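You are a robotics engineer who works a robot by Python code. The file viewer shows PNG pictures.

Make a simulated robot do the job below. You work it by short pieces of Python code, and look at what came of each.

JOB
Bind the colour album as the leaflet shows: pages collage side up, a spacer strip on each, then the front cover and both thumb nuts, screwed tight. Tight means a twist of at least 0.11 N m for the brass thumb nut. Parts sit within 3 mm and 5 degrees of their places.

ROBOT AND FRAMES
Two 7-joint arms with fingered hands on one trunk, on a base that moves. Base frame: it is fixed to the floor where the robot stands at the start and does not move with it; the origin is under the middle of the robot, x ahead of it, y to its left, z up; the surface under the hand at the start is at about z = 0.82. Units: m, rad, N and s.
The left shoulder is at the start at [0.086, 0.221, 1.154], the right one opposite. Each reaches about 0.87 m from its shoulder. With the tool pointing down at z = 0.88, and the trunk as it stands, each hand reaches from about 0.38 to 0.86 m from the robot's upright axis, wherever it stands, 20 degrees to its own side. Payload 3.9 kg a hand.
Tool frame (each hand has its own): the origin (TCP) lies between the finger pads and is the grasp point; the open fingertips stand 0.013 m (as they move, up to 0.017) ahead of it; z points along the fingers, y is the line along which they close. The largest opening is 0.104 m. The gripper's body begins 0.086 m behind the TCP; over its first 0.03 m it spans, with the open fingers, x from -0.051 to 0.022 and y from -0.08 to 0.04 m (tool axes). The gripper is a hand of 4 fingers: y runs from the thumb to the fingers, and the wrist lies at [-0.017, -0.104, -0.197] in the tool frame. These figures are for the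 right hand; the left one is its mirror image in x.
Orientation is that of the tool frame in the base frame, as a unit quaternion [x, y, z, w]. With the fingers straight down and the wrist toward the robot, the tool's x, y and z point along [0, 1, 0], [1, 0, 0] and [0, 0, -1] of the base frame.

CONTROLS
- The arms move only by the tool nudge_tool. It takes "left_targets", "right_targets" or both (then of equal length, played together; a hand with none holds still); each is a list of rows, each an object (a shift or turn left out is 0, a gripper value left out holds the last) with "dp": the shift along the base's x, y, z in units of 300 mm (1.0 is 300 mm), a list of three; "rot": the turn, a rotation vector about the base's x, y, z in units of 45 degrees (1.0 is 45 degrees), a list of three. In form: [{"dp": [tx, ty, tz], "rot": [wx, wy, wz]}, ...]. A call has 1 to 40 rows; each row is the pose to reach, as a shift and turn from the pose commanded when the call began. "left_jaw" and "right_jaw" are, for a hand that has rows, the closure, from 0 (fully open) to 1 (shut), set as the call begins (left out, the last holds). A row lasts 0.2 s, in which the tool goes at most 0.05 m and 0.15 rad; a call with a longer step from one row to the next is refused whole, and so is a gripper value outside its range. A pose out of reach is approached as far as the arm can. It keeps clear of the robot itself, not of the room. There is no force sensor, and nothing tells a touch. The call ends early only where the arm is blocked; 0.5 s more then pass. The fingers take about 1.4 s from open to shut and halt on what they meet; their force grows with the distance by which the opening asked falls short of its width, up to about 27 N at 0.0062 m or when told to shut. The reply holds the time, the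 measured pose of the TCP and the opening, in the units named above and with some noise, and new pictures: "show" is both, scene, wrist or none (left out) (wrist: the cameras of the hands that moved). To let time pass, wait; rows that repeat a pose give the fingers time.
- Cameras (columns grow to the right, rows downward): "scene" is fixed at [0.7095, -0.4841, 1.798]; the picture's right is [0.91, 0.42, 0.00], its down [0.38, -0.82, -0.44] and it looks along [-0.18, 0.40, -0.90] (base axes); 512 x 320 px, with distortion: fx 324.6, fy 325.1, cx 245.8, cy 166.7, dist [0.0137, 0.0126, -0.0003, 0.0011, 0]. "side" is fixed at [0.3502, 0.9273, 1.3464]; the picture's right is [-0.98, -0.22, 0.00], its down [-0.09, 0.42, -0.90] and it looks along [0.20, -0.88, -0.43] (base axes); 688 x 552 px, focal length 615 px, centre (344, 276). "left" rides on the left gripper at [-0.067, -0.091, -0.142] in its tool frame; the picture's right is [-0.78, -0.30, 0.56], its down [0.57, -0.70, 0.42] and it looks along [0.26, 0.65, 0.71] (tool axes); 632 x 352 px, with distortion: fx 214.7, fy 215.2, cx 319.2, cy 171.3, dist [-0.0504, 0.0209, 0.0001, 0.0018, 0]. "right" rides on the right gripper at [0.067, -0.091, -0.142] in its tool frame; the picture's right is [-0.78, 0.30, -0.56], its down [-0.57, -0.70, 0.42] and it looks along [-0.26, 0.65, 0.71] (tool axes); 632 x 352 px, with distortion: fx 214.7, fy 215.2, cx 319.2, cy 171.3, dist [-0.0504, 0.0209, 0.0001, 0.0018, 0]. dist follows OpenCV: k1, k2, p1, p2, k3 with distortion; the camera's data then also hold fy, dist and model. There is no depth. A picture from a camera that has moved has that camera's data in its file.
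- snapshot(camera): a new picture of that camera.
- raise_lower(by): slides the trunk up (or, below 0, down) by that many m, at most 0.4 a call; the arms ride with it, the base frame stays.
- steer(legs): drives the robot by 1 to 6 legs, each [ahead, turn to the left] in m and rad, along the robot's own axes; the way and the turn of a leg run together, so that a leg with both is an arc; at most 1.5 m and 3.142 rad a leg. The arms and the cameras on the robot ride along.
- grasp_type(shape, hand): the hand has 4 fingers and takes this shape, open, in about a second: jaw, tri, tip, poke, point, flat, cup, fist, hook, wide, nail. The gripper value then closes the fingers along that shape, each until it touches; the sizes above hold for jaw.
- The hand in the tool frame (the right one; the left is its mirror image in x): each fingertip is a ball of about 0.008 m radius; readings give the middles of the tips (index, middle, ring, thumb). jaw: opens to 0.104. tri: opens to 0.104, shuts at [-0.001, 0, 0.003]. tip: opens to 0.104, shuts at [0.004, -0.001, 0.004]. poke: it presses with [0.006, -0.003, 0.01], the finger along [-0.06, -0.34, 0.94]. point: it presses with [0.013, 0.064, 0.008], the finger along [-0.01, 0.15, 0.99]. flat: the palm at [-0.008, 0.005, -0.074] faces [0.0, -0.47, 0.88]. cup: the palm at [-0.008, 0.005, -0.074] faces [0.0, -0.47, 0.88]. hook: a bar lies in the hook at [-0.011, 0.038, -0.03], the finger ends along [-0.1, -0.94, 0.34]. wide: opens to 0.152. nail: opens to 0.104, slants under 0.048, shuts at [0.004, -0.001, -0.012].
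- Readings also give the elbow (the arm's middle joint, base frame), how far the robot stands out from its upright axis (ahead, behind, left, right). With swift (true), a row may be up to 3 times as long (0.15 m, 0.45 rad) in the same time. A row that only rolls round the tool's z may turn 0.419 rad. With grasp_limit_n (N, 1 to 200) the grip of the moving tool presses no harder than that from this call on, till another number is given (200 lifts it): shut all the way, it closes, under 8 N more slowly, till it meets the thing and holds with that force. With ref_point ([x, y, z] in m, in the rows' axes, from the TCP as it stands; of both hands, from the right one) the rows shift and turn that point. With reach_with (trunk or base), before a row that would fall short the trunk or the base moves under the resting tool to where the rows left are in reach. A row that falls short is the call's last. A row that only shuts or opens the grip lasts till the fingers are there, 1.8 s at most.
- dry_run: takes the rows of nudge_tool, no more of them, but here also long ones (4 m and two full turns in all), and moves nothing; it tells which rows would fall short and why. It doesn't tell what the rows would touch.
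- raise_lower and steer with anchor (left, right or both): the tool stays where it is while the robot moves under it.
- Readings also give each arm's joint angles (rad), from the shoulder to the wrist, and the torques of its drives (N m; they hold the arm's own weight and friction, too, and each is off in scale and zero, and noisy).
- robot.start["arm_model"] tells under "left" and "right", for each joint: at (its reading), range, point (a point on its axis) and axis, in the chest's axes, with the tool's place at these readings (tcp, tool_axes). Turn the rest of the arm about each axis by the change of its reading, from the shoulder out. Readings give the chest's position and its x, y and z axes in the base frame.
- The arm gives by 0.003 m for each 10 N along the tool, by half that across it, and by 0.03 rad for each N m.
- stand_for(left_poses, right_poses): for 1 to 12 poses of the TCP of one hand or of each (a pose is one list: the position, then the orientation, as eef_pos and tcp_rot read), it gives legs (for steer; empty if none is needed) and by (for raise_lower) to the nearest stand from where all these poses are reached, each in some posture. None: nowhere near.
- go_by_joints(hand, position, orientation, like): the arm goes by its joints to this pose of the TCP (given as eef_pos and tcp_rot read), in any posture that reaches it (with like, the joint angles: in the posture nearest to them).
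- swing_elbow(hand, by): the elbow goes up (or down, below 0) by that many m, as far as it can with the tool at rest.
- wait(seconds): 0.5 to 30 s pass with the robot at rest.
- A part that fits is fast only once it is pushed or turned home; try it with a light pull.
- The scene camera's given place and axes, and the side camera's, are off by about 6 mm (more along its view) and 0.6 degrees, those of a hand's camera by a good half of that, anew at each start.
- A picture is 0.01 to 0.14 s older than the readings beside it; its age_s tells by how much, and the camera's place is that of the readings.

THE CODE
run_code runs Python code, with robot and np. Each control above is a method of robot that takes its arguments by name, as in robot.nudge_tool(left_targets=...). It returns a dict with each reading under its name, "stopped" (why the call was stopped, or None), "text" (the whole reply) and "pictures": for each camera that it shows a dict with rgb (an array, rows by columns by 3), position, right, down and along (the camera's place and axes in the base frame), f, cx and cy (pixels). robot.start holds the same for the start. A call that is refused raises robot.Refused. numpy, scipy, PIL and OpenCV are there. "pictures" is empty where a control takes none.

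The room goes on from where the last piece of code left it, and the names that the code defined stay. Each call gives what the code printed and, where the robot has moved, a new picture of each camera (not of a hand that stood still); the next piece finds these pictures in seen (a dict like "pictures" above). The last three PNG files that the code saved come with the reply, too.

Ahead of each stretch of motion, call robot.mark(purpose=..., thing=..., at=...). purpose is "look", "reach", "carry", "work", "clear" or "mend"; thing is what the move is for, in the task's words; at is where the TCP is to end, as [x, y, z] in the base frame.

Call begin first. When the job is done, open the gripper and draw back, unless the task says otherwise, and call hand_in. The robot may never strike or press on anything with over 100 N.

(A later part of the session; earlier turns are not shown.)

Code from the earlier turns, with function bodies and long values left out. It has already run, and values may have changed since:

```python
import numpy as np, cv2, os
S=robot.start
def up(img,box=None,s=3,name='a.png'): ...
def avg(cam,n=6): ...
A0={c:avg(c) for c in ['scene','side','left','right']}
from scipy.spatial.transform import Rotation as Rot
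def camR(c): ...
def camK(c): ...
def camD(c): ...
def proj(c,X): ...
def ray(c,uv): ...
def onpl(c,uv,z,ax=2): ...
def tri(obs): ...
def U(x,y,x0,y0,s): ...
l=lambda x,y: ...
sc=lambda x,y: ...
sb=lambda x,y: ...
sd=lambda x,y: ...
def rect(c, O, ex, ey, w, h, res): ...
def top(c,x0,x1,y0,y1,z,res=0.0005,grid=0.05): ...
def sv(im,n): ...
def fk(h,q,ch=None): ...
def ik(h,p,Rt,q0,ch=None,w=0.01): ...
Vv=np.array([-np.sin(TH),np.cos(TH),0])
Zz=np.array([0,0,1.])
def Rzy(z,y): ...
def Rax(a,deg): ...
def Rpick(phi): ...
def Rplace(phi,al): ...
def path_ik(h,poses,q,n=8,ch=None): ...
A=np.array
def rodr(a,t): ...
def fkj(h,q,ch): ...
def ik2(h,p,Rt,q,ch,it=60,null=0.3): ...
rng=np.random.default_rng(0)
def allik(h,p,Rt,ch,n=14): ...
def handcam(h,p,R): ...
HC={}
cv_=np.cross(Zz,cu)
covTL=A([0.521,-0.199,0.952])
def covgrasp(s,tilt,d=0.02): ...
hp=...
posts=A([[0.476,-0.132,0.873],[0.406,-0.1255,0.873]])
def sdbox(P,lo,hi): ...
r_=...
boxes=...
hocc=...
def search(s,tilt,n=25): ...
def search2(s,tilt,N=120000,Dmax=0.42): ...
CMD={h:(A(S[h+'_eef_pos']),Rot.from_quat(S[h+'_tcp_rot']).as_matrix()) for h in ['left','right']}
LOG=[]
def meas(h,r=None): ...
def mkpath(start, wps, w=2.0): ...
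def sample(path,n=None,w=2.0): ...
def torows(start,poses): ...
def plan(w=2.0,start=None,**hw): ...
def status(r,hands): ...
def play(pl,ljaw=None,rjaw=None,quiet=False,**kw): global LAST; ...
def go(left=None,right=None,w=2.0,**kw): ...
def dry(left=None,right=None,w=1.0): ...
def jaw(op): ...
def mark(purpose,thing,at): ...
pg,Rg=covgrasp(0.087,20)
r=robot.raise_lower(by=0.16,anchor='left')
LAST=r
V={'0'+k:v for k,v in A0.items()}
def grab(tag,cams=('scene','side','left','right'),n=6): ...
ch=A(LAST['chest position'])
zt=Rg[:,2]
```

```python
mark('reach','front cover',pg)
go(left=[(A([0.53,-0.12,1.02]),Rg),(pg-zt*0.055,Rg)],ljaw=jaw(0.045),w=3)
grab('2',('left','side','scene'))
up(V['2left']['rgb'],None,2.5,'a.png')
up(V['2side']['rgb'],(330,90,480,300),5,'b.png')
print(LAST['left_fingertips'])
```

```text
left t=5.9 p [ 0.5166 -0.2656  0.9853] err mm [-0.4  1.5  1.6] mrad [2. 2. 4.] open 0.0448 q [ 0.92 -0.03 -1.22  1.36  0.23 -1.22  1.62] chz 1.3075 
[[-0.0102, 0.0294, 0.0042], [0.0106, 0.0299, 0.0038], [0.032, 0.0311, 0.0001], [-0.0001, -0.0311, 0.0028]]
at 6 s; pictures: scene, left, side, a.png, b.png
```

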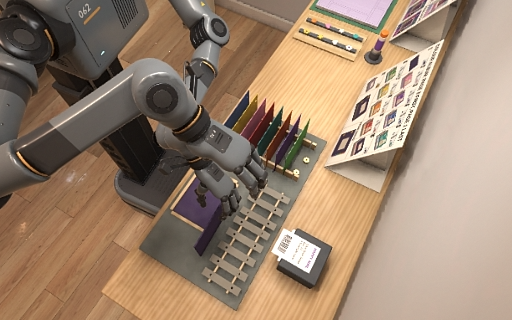

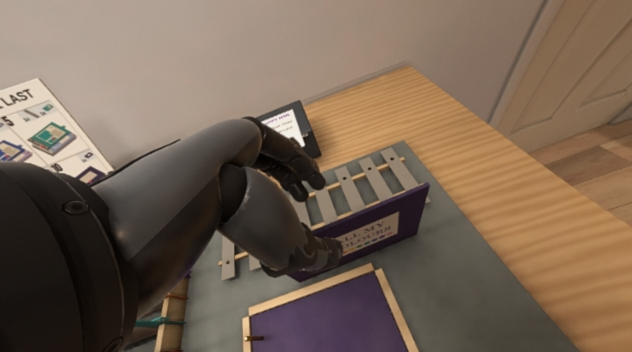

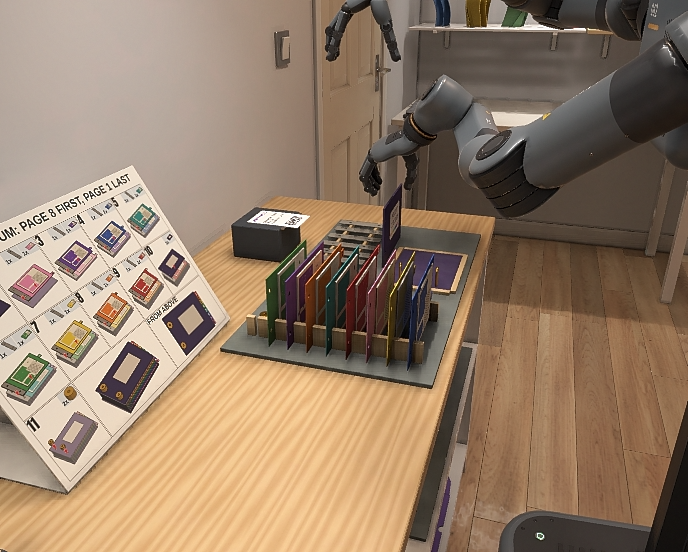

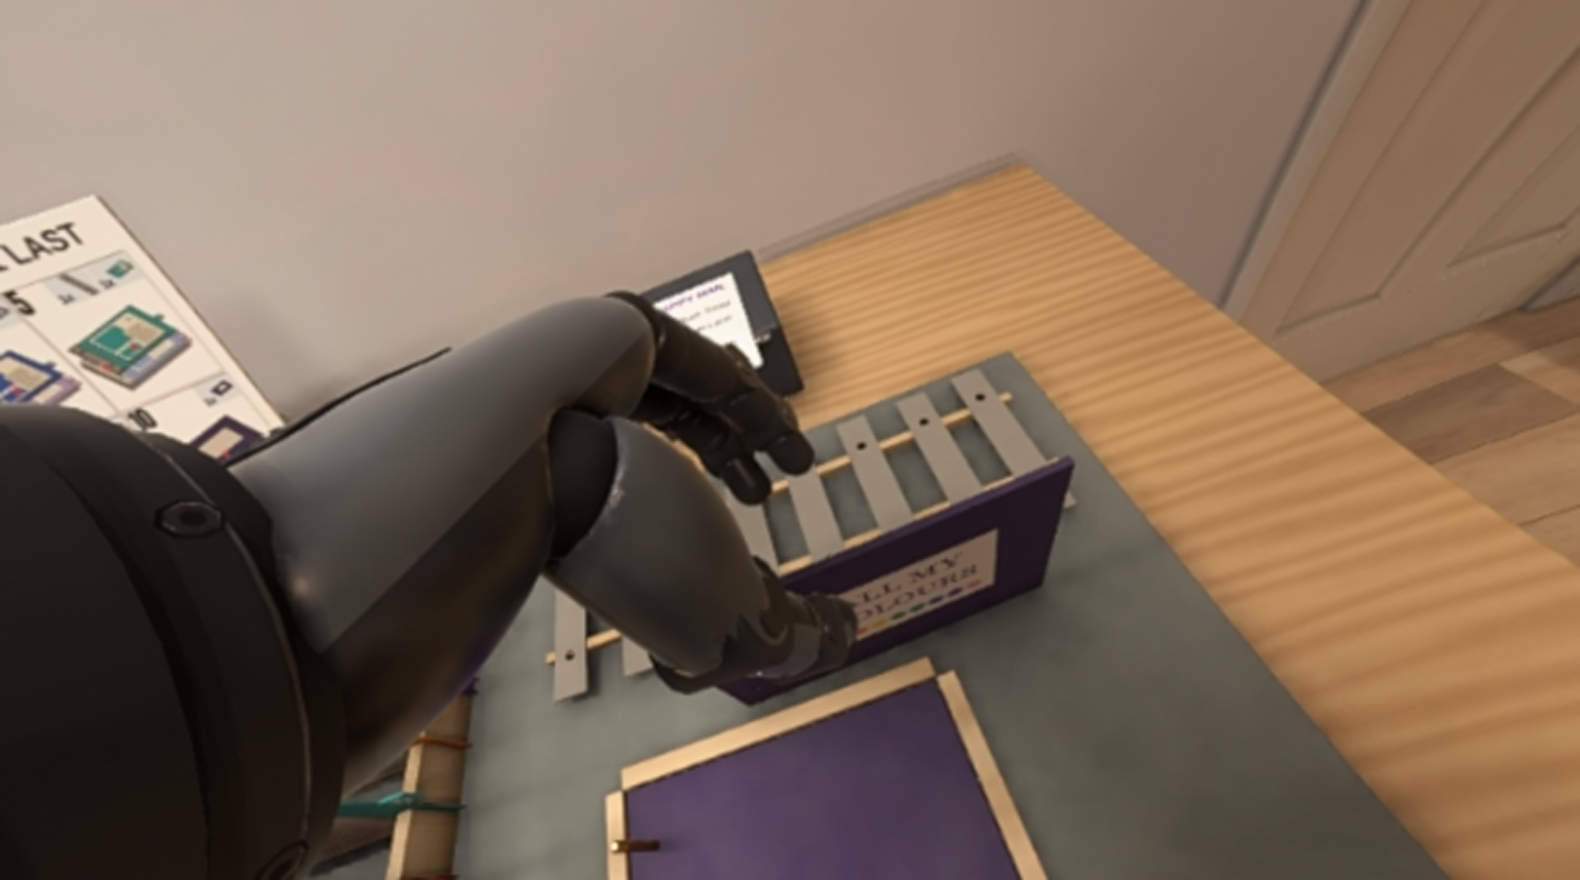

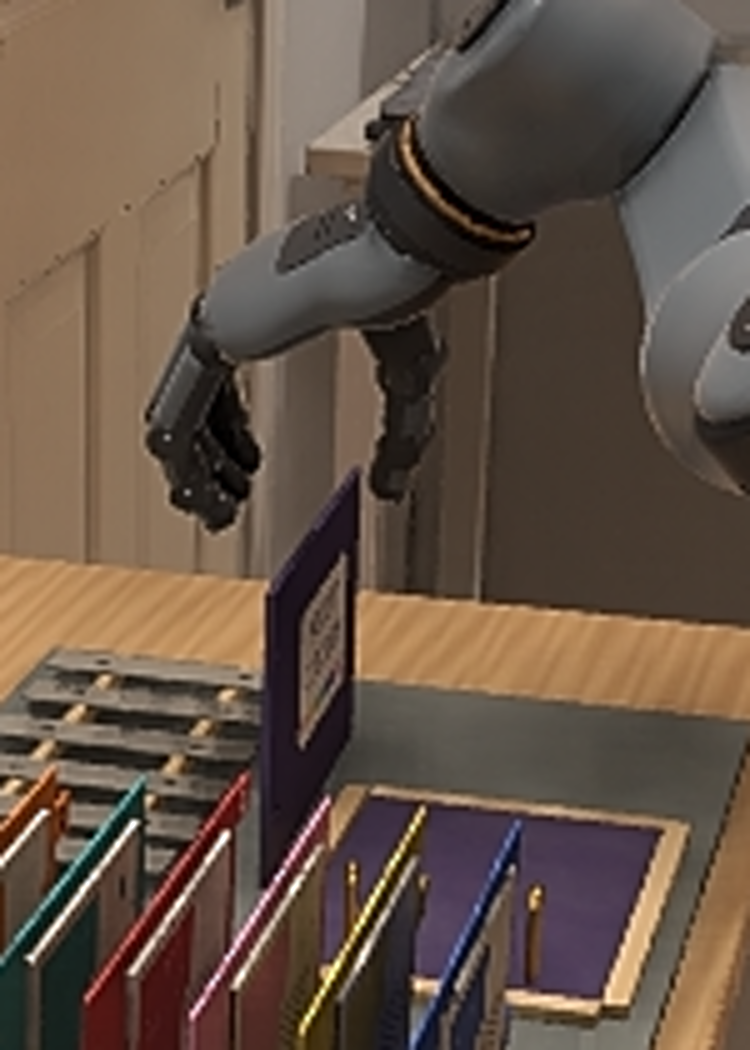

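```python
l2=lambda x,y:(V['2left'],U(x,y,0,0,2.5))
for nm,o,z in [('TR near',l2(1074,463),0.952),('TR far',l2(1066,457),0.952),('BR near',l2(1043,586),0.826),('BL near',l2(750,705),0.826),('s8far',l2(980,397),0.837),('s7far',l2(924,421),0.837),('s6far',l2(862,445),0.837),('s1near',l2(570,656),0.837),('postbase',l2(655,846),0.830),('posttip',l2(613,846),0.875),('mat',l2(1009,351),0.826)]:
    print(nm,onpl(o[0],o[1],z))
print(tri([l2(1070,460),r_(1340,1367)]) if False else tri([l2(1070,460),(A0['right'],U(1340,1367,0,0,4)),(A0['side'],U(1007,66,200,170,5))]))
```

```text
TR near [[ 0.5117 -0.3696  0.952 ]]
TR far [[ 0.5154 -0.3689  0.952 ]]
BR near [[ 0.5116 -0.3696  0.826 ]]
BL near [[ 0.5239 -0.1921  0.826 ]]
s8far [[ 0.6384 -0.4096  0.837 ]]
s7far [[ 0.6407 -0.3671  0.837 ]]
s6far [[ 0.6452 -0.3213  0.837 ]]
s1near [[ 0.5953 -0.0922  0.837 ]]
postbase [[ 0.4799 -0.1255  0.83  ]]
posttip [[ 0.4793 -0.1279  0.875 ]]
mat [[ 0.6725 -0.4562  0.826 ]]
(array([ 0.5103, -0.368 ,  0.9567]), [array([1.8, 0.3]), array([-1.1, -2. ]), array([ 0.2, -0.4])])
at 6 s; pictures: none, as the robot has not moved
```

```python
pg2=pg+[0.0018,0,-0.002]
mark('reach','front cover',pg2)
go(left=[(pg2,Rg,0.025)],ljaw=jaw(0.028),w=2)
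r=play({'left':[CMD['left']]*2},ljaw=1.0,grasp_limit_n=20)
print(r['left_fingertips'])
grab('3',('left','side'))
up(V['3left']['rgb'],(150,60,520,352),4,'a.png')
up(V['3side']['rgb'],(330,110,480,300),6,'b.png')
```

```text
left t=7.3 p [ 0.518  -0.2856  0.9311] err mm [0.4 0.2 1.1] mrad [2. 2. 4.] open 0.0277 q [ 1.07 -0.06 -1.46  1.18  0.34 -1.03  1.83] chz 1.3074 
left t=9.1 p [ 0.5181 -0.2854  0.9308] err mm [0.5 0.4 0.8] mrad [2. 2. 4.] open 0.0 q [ 1.07 -0.05 -1.46  1.18  0.34 -1.03  1.83] chz 1.3073 
[[-0.0076, 0.007, 0.004], [0.0104, 0.0074, 0.003], [0.0299, 0.0052, -0.0002], [0.0003, -0.0078, 0.0035]]
at 9 s; pictures: scene, left, side, a.png, b.png
```

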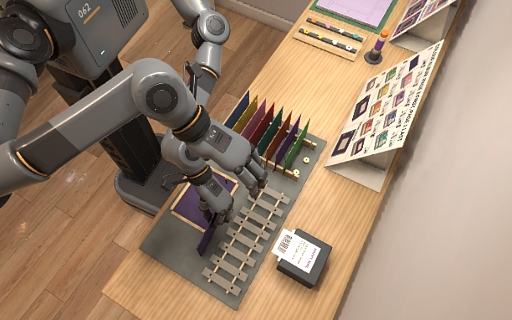

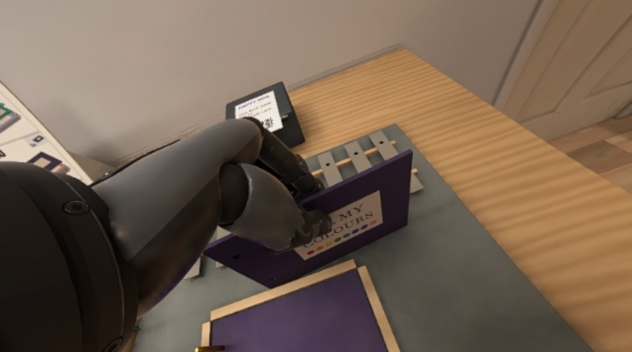

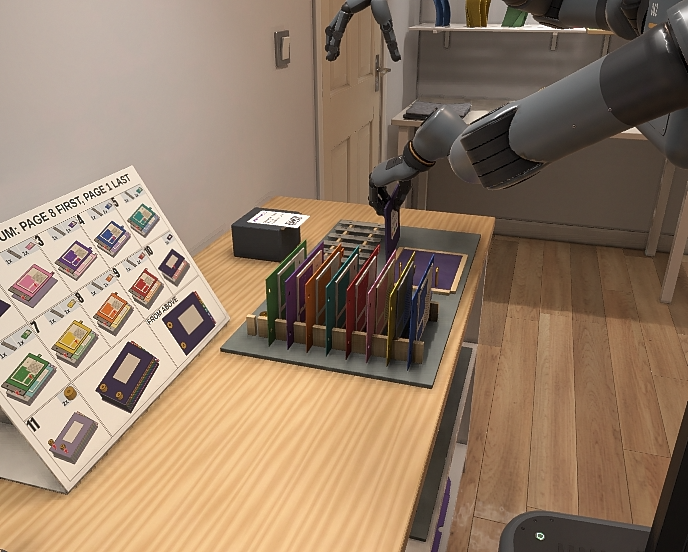

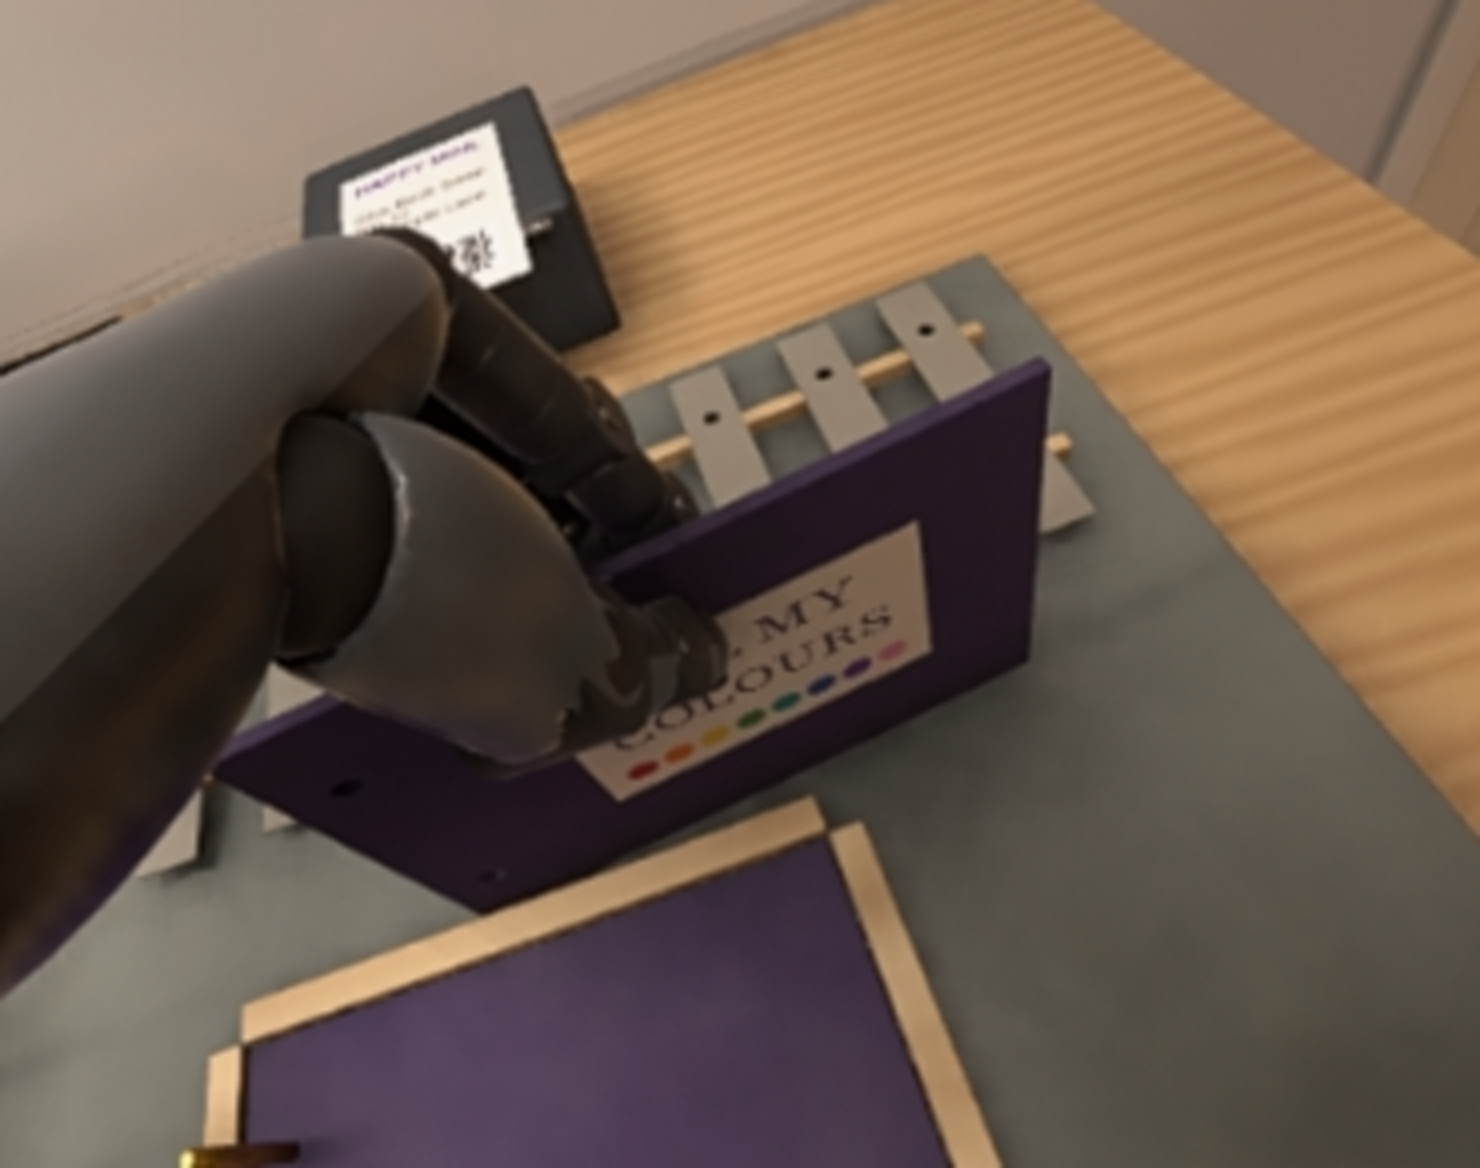

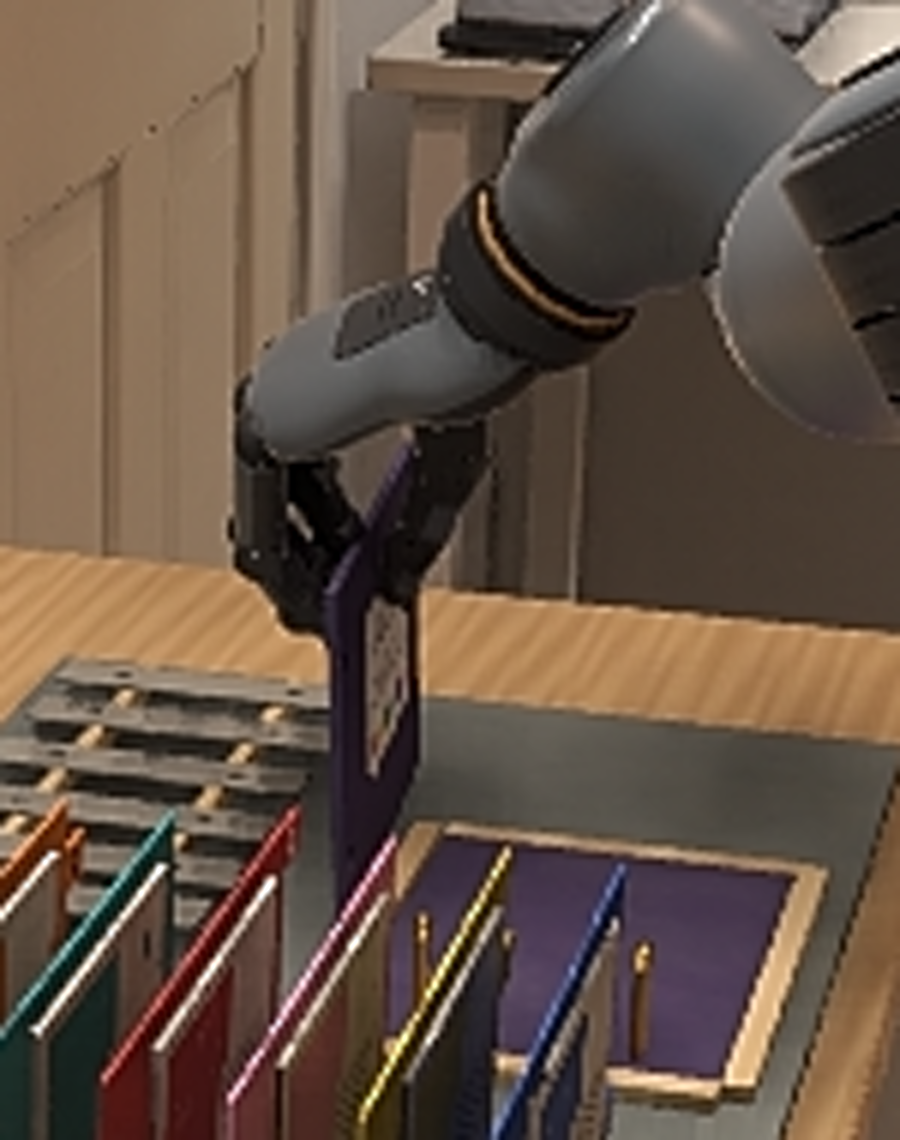

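```python
o3=search2(0.087,20,Dmax=0.40)
def evalobs(p,R):
    c=handcam('left',p,R); cp_=A([(covTL-a*cv_-b*Zz-pg2)@Rg for a in (0,0.174) for b in (0,0.126)])
    print('cam',c['position'],'posts px',proj(c,posts).round(0).tolist(),'cover corners',(p+cp_@R.T).round(3).tolist())
    J=(proj(c,posts.mean(0)+0.001*np.eye(3))-proj(c,posts.mean(0))); print('px/mm',J.round(2).tolist())
    P=p+np.r_[cp_,hp]@R.T; print([round(sdbox(P,*b).min(),3) for b in boxes])
for z,y,p in [([-0.66,-0.1,-0.75],[0.68,0.44,-0.59],[0.385,0.11,1.085]),([-0.6,-0.2,-0.77],[0.7,0.3,-0.6],[0.38,0.11,1.09]),([-0.7,-0.2,-0.68],[0.5,0.45,-0.7],[0.385,0.11,1.085])]:
    evalobs(A(p),Rzy(z,y))
```

```text
1040
0 c 0.19 D 0.33 cl 0.013 uv 1.11 -0.59 cam [0.56 0.03 1.14] tcp [0.4  0.07 1.07] y [-0.03  0.53 -0.85] z [-0.9  -0.38 -0.2 ] [ 1.5  0.8 -1.6  1.6  2.3 -1.7  1.7] rot 96
1 c 0.19 D 0.34 cl 0.013 uv 1.12 -0.54 cam [0.53 0.03 1.16] tcp [0.38 0.07 1.07] y [ 0.07  0.54 -0.84] z [-0.85 -0.4  -0.33] [ 1.4  1.  -1.5  1.9  2.2 -1.6  1.9] rot 90
2 c 0.20 D 0.36 cl 0.022 uv 1.14 -0.58 cam [0.52 0.04 1.18] tcp [0.37 0.08 1.08] y [ 0.1   0.55 -0.83] z [-0.84 -0.41 -0.37] [ 1.4  1.  -1.4  2.   2.2 -1.6  1.9] rot 88
3 c 0.20 D 0.35 cl 0.013 uv 1.07 -0.51 cam [0.52 0.02 1.18] tcp [0.38 0.06 1.07] y [ 0.15  0.56 -0.81] z [-0.84 -0.37 -0.41] [ 1.5  1.  -1.5  1.9  2.2 -1.6  1.9] rot 85
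4 c 0.21 D 0.36 cl 0.018 uv 1.13 -0.42 cam [ 0.5  -0.02  1.21] tcp [0.38 0.05 1.09] y [ 0.34  0.66 -0.67] z [-0.78 -0.21 -0.6 ] [ 1.7  0.9 -1.6  2.   2.1 -1.6  2. ] rot 77
5 c 0.21 D 0.36 cl 0.018 uv 1.13 -0.42 cam [ 0.5  -0.02  1.21] tcp [0.39 0.06 1.09] y [ 0.42  0.61 -0.67] z [-0.77 -0.14 -0.62] [ 1.7  0.9 -1.6  2.   2.1 -1.6  1.9] rot 73
6 c 0.21 D 0.36 cl 0.013 uv 1.13 -0.42 cam [ 0.5  -0.02  1.21] tcp [0.37 0.05 1.1 ] y [ 0.27  0.69 -0.67] z [-0.77 -0.26 -0.58] [ 1.7  0.9 -1.6  2.   2.2 -1.6  2.1] rot 81
7 c 0.21 D 0.36 cl 0.017 uv 1.06 -0.62 cam [ 0.57 -0.02  1.19] tcp [0.42 0.06 1.11] y [ 0.13  0.58 -0.8 ] z [-0.93 -0.21 -0.3 ] [ 1.7  0.7 -1.7  1.5  2.4 -1.8  1.6] rot 90
8 c 0.21 D 0.36 cl 0.028 uv 1.06 -0.62 cam [ 0.57 -0.02  1.19] tcp [0.44 0.08 1.1 ] y [ 0.28  0.49 -0.83] z [-0.93 -0.07 -0.35] [ 1.7  0.7 -1.8  1.5  2.3 -1.7  1.4] rot 82
9 c 0.21 D 0.35 cl 0.014 uv 1.07 -0.41 cam [ 0.54 -0.01  1.18] tcp [0.41 0.06 1.08] y [ 0.18  0.62 -0.76] z [-0.85 -0.3  -0.44] [ 1.6  0.8 -1.6  1.8  2.2 -1.7  1.9] rot 85
10 c 0.21 D 0.38 cl 0.022 uv 1.14 -0.59 cam [0.5  0.08 1.19] tcp [0.35 0.09 1.09] y [ 0.02  0.5  -0.87] z [-0.78 -0.53 -0.32] [ 1.2  1.2 -1.2  2.1  2.2 -1.6  2. ] rot 91
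11 c 0.21 D 0.38 cl 0.018 uv 1.14 -0.59 cam [0.5  0.08 1.19] tcp [0.35 0.09 1.09] y [-0.    0.5  -0.87] z [-0.78 -0.55 -0.32] [ 1.2  1.2 -1.2  2.1  2.2 -1.6  2. ] rot 92
cam [0.446  0.0245 1.2338] posts px [[557.0, 46.0], [554.0, 109.0]] cover corners [[0.388, 0.181, 1.14], [0.294, 0.207, 1.061], [0.412, 0.028, 1.06], [0.318, 0.055, 0.981]]
px/mm [[-0.06, -0.86], [-1.2, 0.32], [0.51, -0.12]]
[np.float64(0.049), np.float64(0.058), np.float64(0.152), np.float64(0.285), np.float64(0.124), np.float64(0.393)]
cam [0.4257 0.0483 1.2551] posts px [[496.0, 73.0], [501.0, 121.0]] cover corners [[0.382, 0.189, 1.133], [0.295, 0.205, 1.043], [0.406, 0.024, 1.08], [0.319, 0.041, 0.991]]
px/mm [[-0.14, -0.67], [-0.79, 0.22], [0.36, -0.13]]
[np.float64(0.059), np.float64(0.054), np.float64(0.162), np.float64(0.296), np.float64(0.125), np.float64(0.415)]
cam [0.467  0.038  1.2308] posts px [[557.0, 53.0], [543.0, 115.0]] cover corners [[0.385, 0.183, 1.137], [0.282, 0.196, 1.066], [0.419, 0.031, 1.06], [0.316, 0.044, 0.989]]
px/mm [[0.1, -0.86], [-1.12, 0.2], [0.52, -0.03]]
[np.float64(0.049), np.float64(0.061), np.float64(0.161), np.float64(0.282), np.float64(0.112), np.float64(0.374)]
at 9 s; pictures: none, as the robot has not moved
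```

```python
def toolview(c,tool,x,ylim=(-0.09,0.08),zlim=(-0.14,0.03),res=0.00025):
    p,R=tool
    im=rect(c,p+R@A([x,ylim[1],zlim[0]]),-R[:,1],R[:,2],ylim[1]-ylim[0],zlim[1]-zlim[0],res).copy()
    im=(255*(im/255.)**0.6).astype(np.uint8)
    for y in np.arange(-0.08,0.08,0.01):
        for z in np.arange(-0.13,0.03,0.01):
            cv2.circle(im,(int((ylim[1]-y)/res),int((z-zlim[0])/res)),2 if abs(y)>1e-6 and abs(z)>1e-6 else 3,(0,255,255) if abs(y)>1e-6 and abs(z)>1e-6 else (255,0,0),-1)
    return im
sv(np.hstack([toolview(V['3side'],V['3left']['tool'],0.03),toolview(V['3side'],V['3left']['tool'],0.0)]),'a.png')
sv(np.hstack([toolview(V['1side'],V['1left']['tool'],0.035),toolview(V['2side'],V['2left']['tool'],0.0)]),'b.png')
l=lambda x,y:(A0['left'],U(x,y,300,0,4)); sd=lambda x,y:(A0['side'],U(x,y,200,170,5))
for k,o in {'purpTL':[l(205,867),sd(428,558)],'colTL':[l(327,823),sd(486,531)],'colTR':[l(684,640),sd(608,402)],'purpTR':[l(741,589),sd(617,357)],'hole':[l(261,875),sd(447,615)],'orTR':[l(833,678),sd(704,367)],'ortab':[l(888,675),sd(718,392)]}.items(): print(k,*tri(o))
```

```text
purpTL [0.6149 0.1434 0.9488] [array([0.6, 0.8]), array([-0.7, -0.4])]
colTL [0.6094 0.1034 0.9398] [array([0.7, 1. ]), array([-0.9, -0.4])]
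colTR [ 0.5994 -0.0083  0.9379] [array([1.1, 1.1]), array([-0.9, -0.4])]
purpTR [ 0.5996 -0.0245  0.9477] [array([0.7, 0.7]), array([-0.5, -0.2])]
hole [0.6131 0.1337 0.9253] [array([0.6, 0.8]), array([-0.8, -0.4])]
orTR [ 0.5681 -0.0219  0.9477] [array([0.6, 0.5]), array([-0.4, -0.1])]
ortab [ 0.5665 -0.0359  0.9329] [array([0.9, 0.6]), array([-0.5, -0.1])]
at 9 s; pictures: a.png, b.png
```

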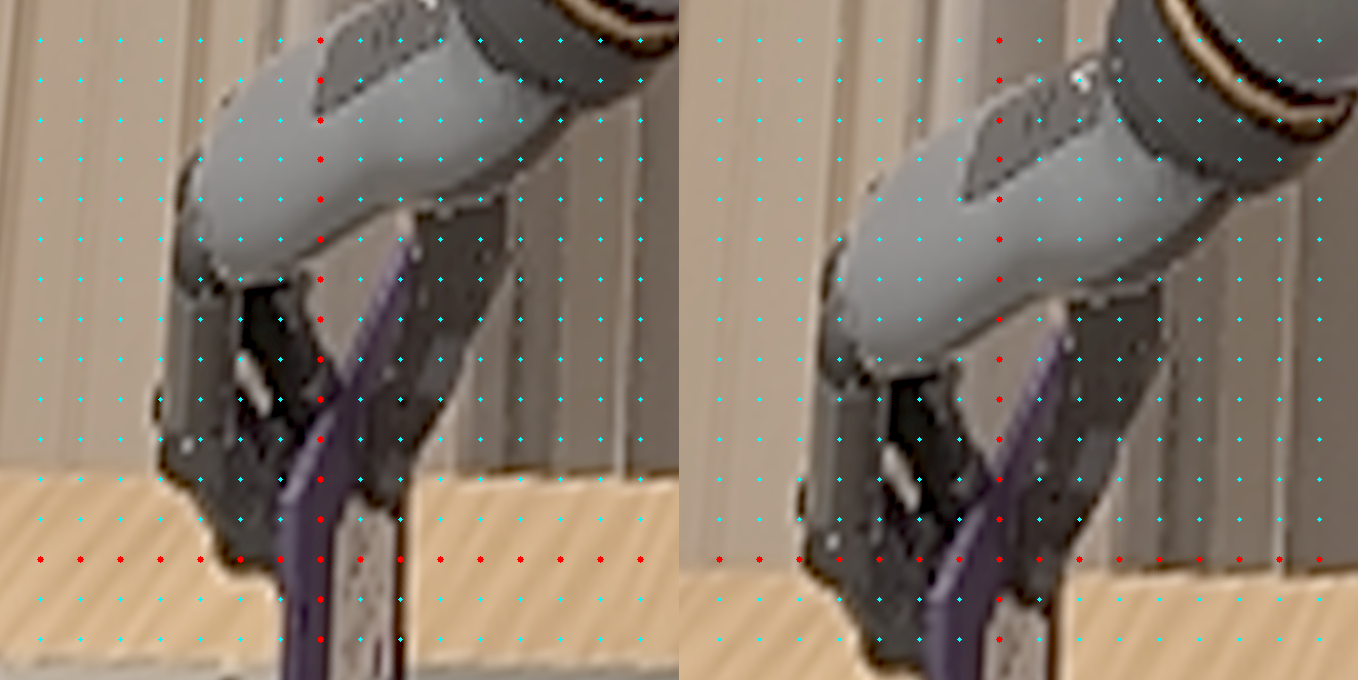

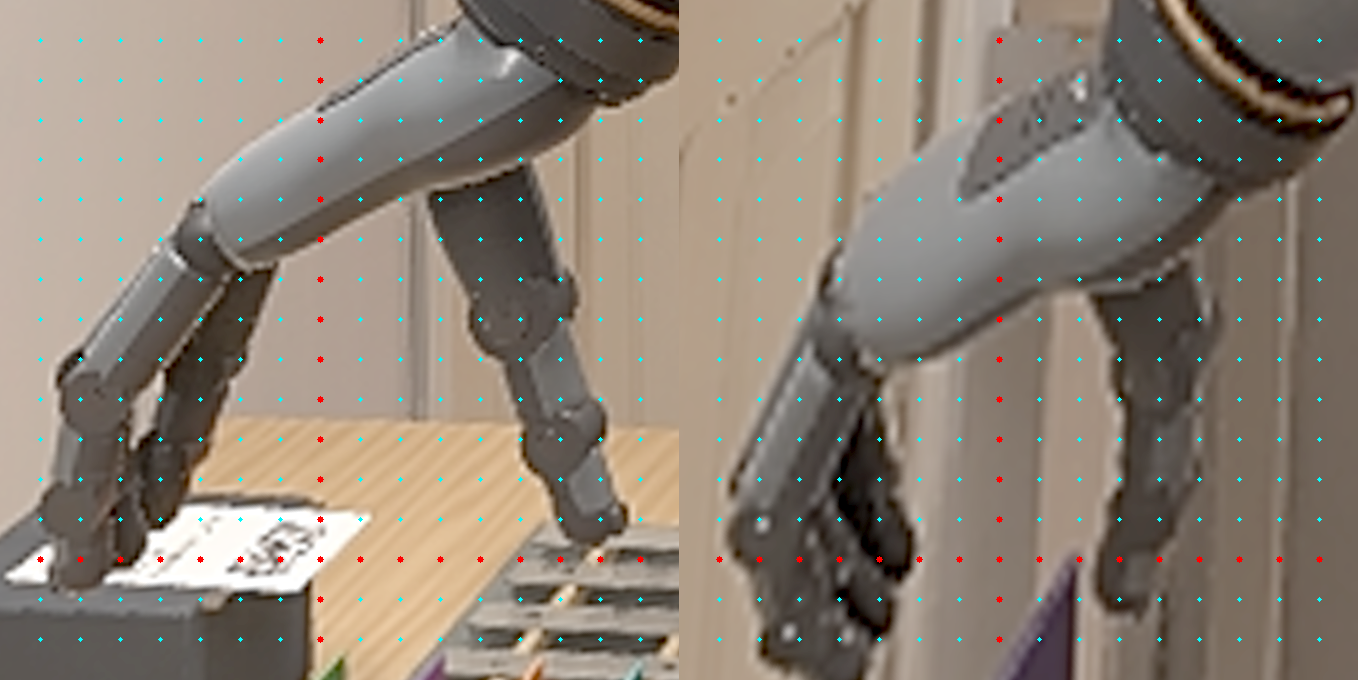

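```python
hpR=hp*[-1,1,1]
covpts=A([(covTL-a*cv_-b*Zz-pg2)@Rg for a in np.linspace(0,0.174,6) for b in np.linspace(0,0.126,4)])
def hands_clear(pl):
    n=len(next(iter(pl.values()))); out=[]
    for i in range(n):
        pl_,Rl=pl['left'][i] if 'left' in pl else CMD['left']; pr,Rr=pl['right'][i] if 'right' in pl else CMD['right']
        a=pl_+np.r_[hp,covpts]@Rl.T; b=pr+hpR@Rr.T
        out.append(np.linalg.norm(a[:,None]-b[None],axis=2).min())
    return A(out).round(3)
pObs=A([0.385,0.12,1.075]); RObs=Rzy([-0.7,-0.2,-0.68],[0.5,0.45,-0.7]); evalobs(pObs,RObs)
PHI=35
pinkG=A([0.4718,-0.0151,0.918])+0.008*Vv
Lw=[(pg2+[0.002,0.003,0.035],Rg,0.02),(A([0.51,-0.17,1.085]),Rg),(A([0.46,0.02,1.1]),Rot.from_rotvec(0.5*Rot.from_matrix(RObs@Rg.T).as_rotvec()).as_matrix()@Rg),(pObs,RObs)]
R0=CMD['right'][1]; rv=Rot.from_matrix(Rpick(PHI)@R0.T).as_rotvec()
Rw=[(A([0.58,-0.34,1.24]),Rot.from_rotvec(0.15*rv).as_matrix()@R0,0.02),(A([0.54,-0.30,1.13]),Rot.from_rotvec(0.7*rv).as_matrix()@R0,0.025),(pinkG-0.085*Vv+[0,0,0.015],Rpick(PHI)),(pinkG-0.04*Vv,Rpick(PHI),0.025)]
pl=plan(w=2.5,left=Lw,right=Rw); print(len(pl['left']),hands_clear(pl))
print([round(sdbox(p+covpts@R.T,[0.39,-0.04,0.8],[0.68,0.17,0.947]).min(),3) for p,R in pl['left']])
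r=dry(left=Lw,right=Rw)
```

```text
cam [0.467  0.048  1.2208] posts px [[577.0, 49.0], [559.0, 115.0]] cover corners [[0.385, 0.193, 1.127], [0.282, 0.206, 1.056], [0.419, 0.041, 1.05], [0.316, 0.054, 0.979]]
px/mm [[0.13, -0.92], [-1.25, 0.22], [0.63, -0.05]]
[np.float64(0.039), np.float64(0.071), np.float64(0.151), np.float64(0.28), np.float64(0.112), np.float64(0.374)]
22 [0.112 0.108 0.106 0.107 0.111 0.127 0.132 0.127 0.104 0.094 0.096 0.1   0.102 0.107 0.11  0.11  0.112 0.115 0.123 0.128 0.132 0.133]
[np.float64(0.159), np.float64(0.158), np.float64(0.155), np.float64(0.145), np.float64(0.128), np.float64(0.106), np.float64(0.085), np.float64(0.064), np.float64(0.047), np.float64(0.04), np.float64(0.045), np.float64(0.048), np.float64(0.049), np.float64(0.049), np.float64(0.047), np.float64(0.041), np.float64(0.039), np.float64(0.043), np.float64(0.054), np.float64(0.065), np.float64(0.067), np.float64(0.068)]
every row is in reach
left fingertips at the last pose, as now bent (base frame): [[0.388, 0.116, 1.067], [0.381, 0.131, 1.071], [0.373, 0.147, 1.079], [0.378, 0.115, 1.079]]
right fingertips at the last pose, as now bent (base frame): [[0.528, -0.043, 0.926], [0.528, -0.055, 0.907], [0.527, -0.072, 0.889], [0.409, -0.04, 0.917]]
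at 9 s; pictures: scene, side
```

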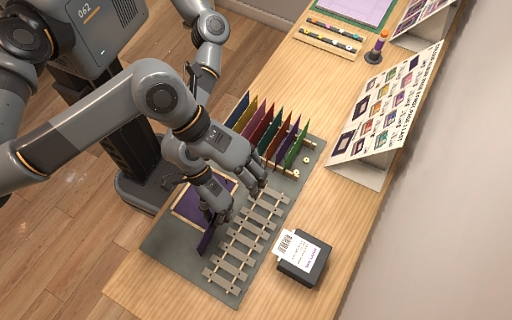

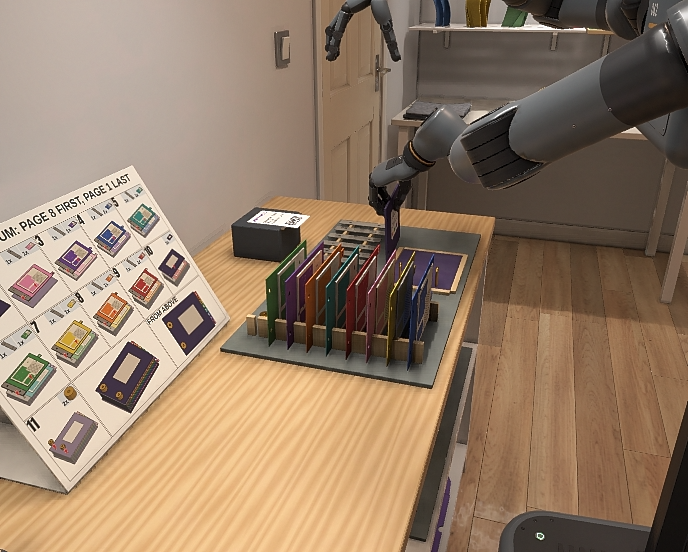

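```python
pObs=A([0.385,0.11,1.082]); Lw[-1]=(pObs,RObs)
pl=plan(w=2.5,left=Lw,right=Rw)
mark('carry','front cover (held clear); pink page next',pObs)
r=play(pl,rjaw=jaw(0.012))
print(r['right_fingertips'],r['left_fingertips'],r['right_elbow'])
grab('4')
up(V['4left']['rgb'],(300,0,632,352),4,'a.png')
up(V['4right']['rgb'],(0,0,420,352),3.5,'b.png')
```

```text
left t=14.0 p [0.3825 0.1095 1.0842] err mm [-2.5 -0.5  2.2] mrad [ 3. -3. -3.] open 0.0 q [ 1.11  1.1  -1.04  2.24  1.7  -1.79  1.88] chz 1.3072 
right t=14.0 p [ 0.4704 -0.0469  0.9196] err mm [1.6 0.1 1.6] mrad [-2. -5.  1.] open 0.0107 q [-0.14  0.65 -0.66  2.04  0.38 -0.42  1.2 ] chz 1.3072 
[[0.0082, 0.0142, 0.0045], [-0.011, 0.014, 0.0042], [-0.0309, 0.0146, 0.0016], [0.0002, -0.015, 0.0031]] [[-0.0071, 0.0062, 0.0043], [0.0109, 0.0062, 0.0026], [0.0299, 0.0052, -0.0002], [0.0003, -0.0078, 0.0035]] [0.0504, -0.3837, 1.0651]
at 14 s; pictures: scene, right, left, side, a.png, b.png
```

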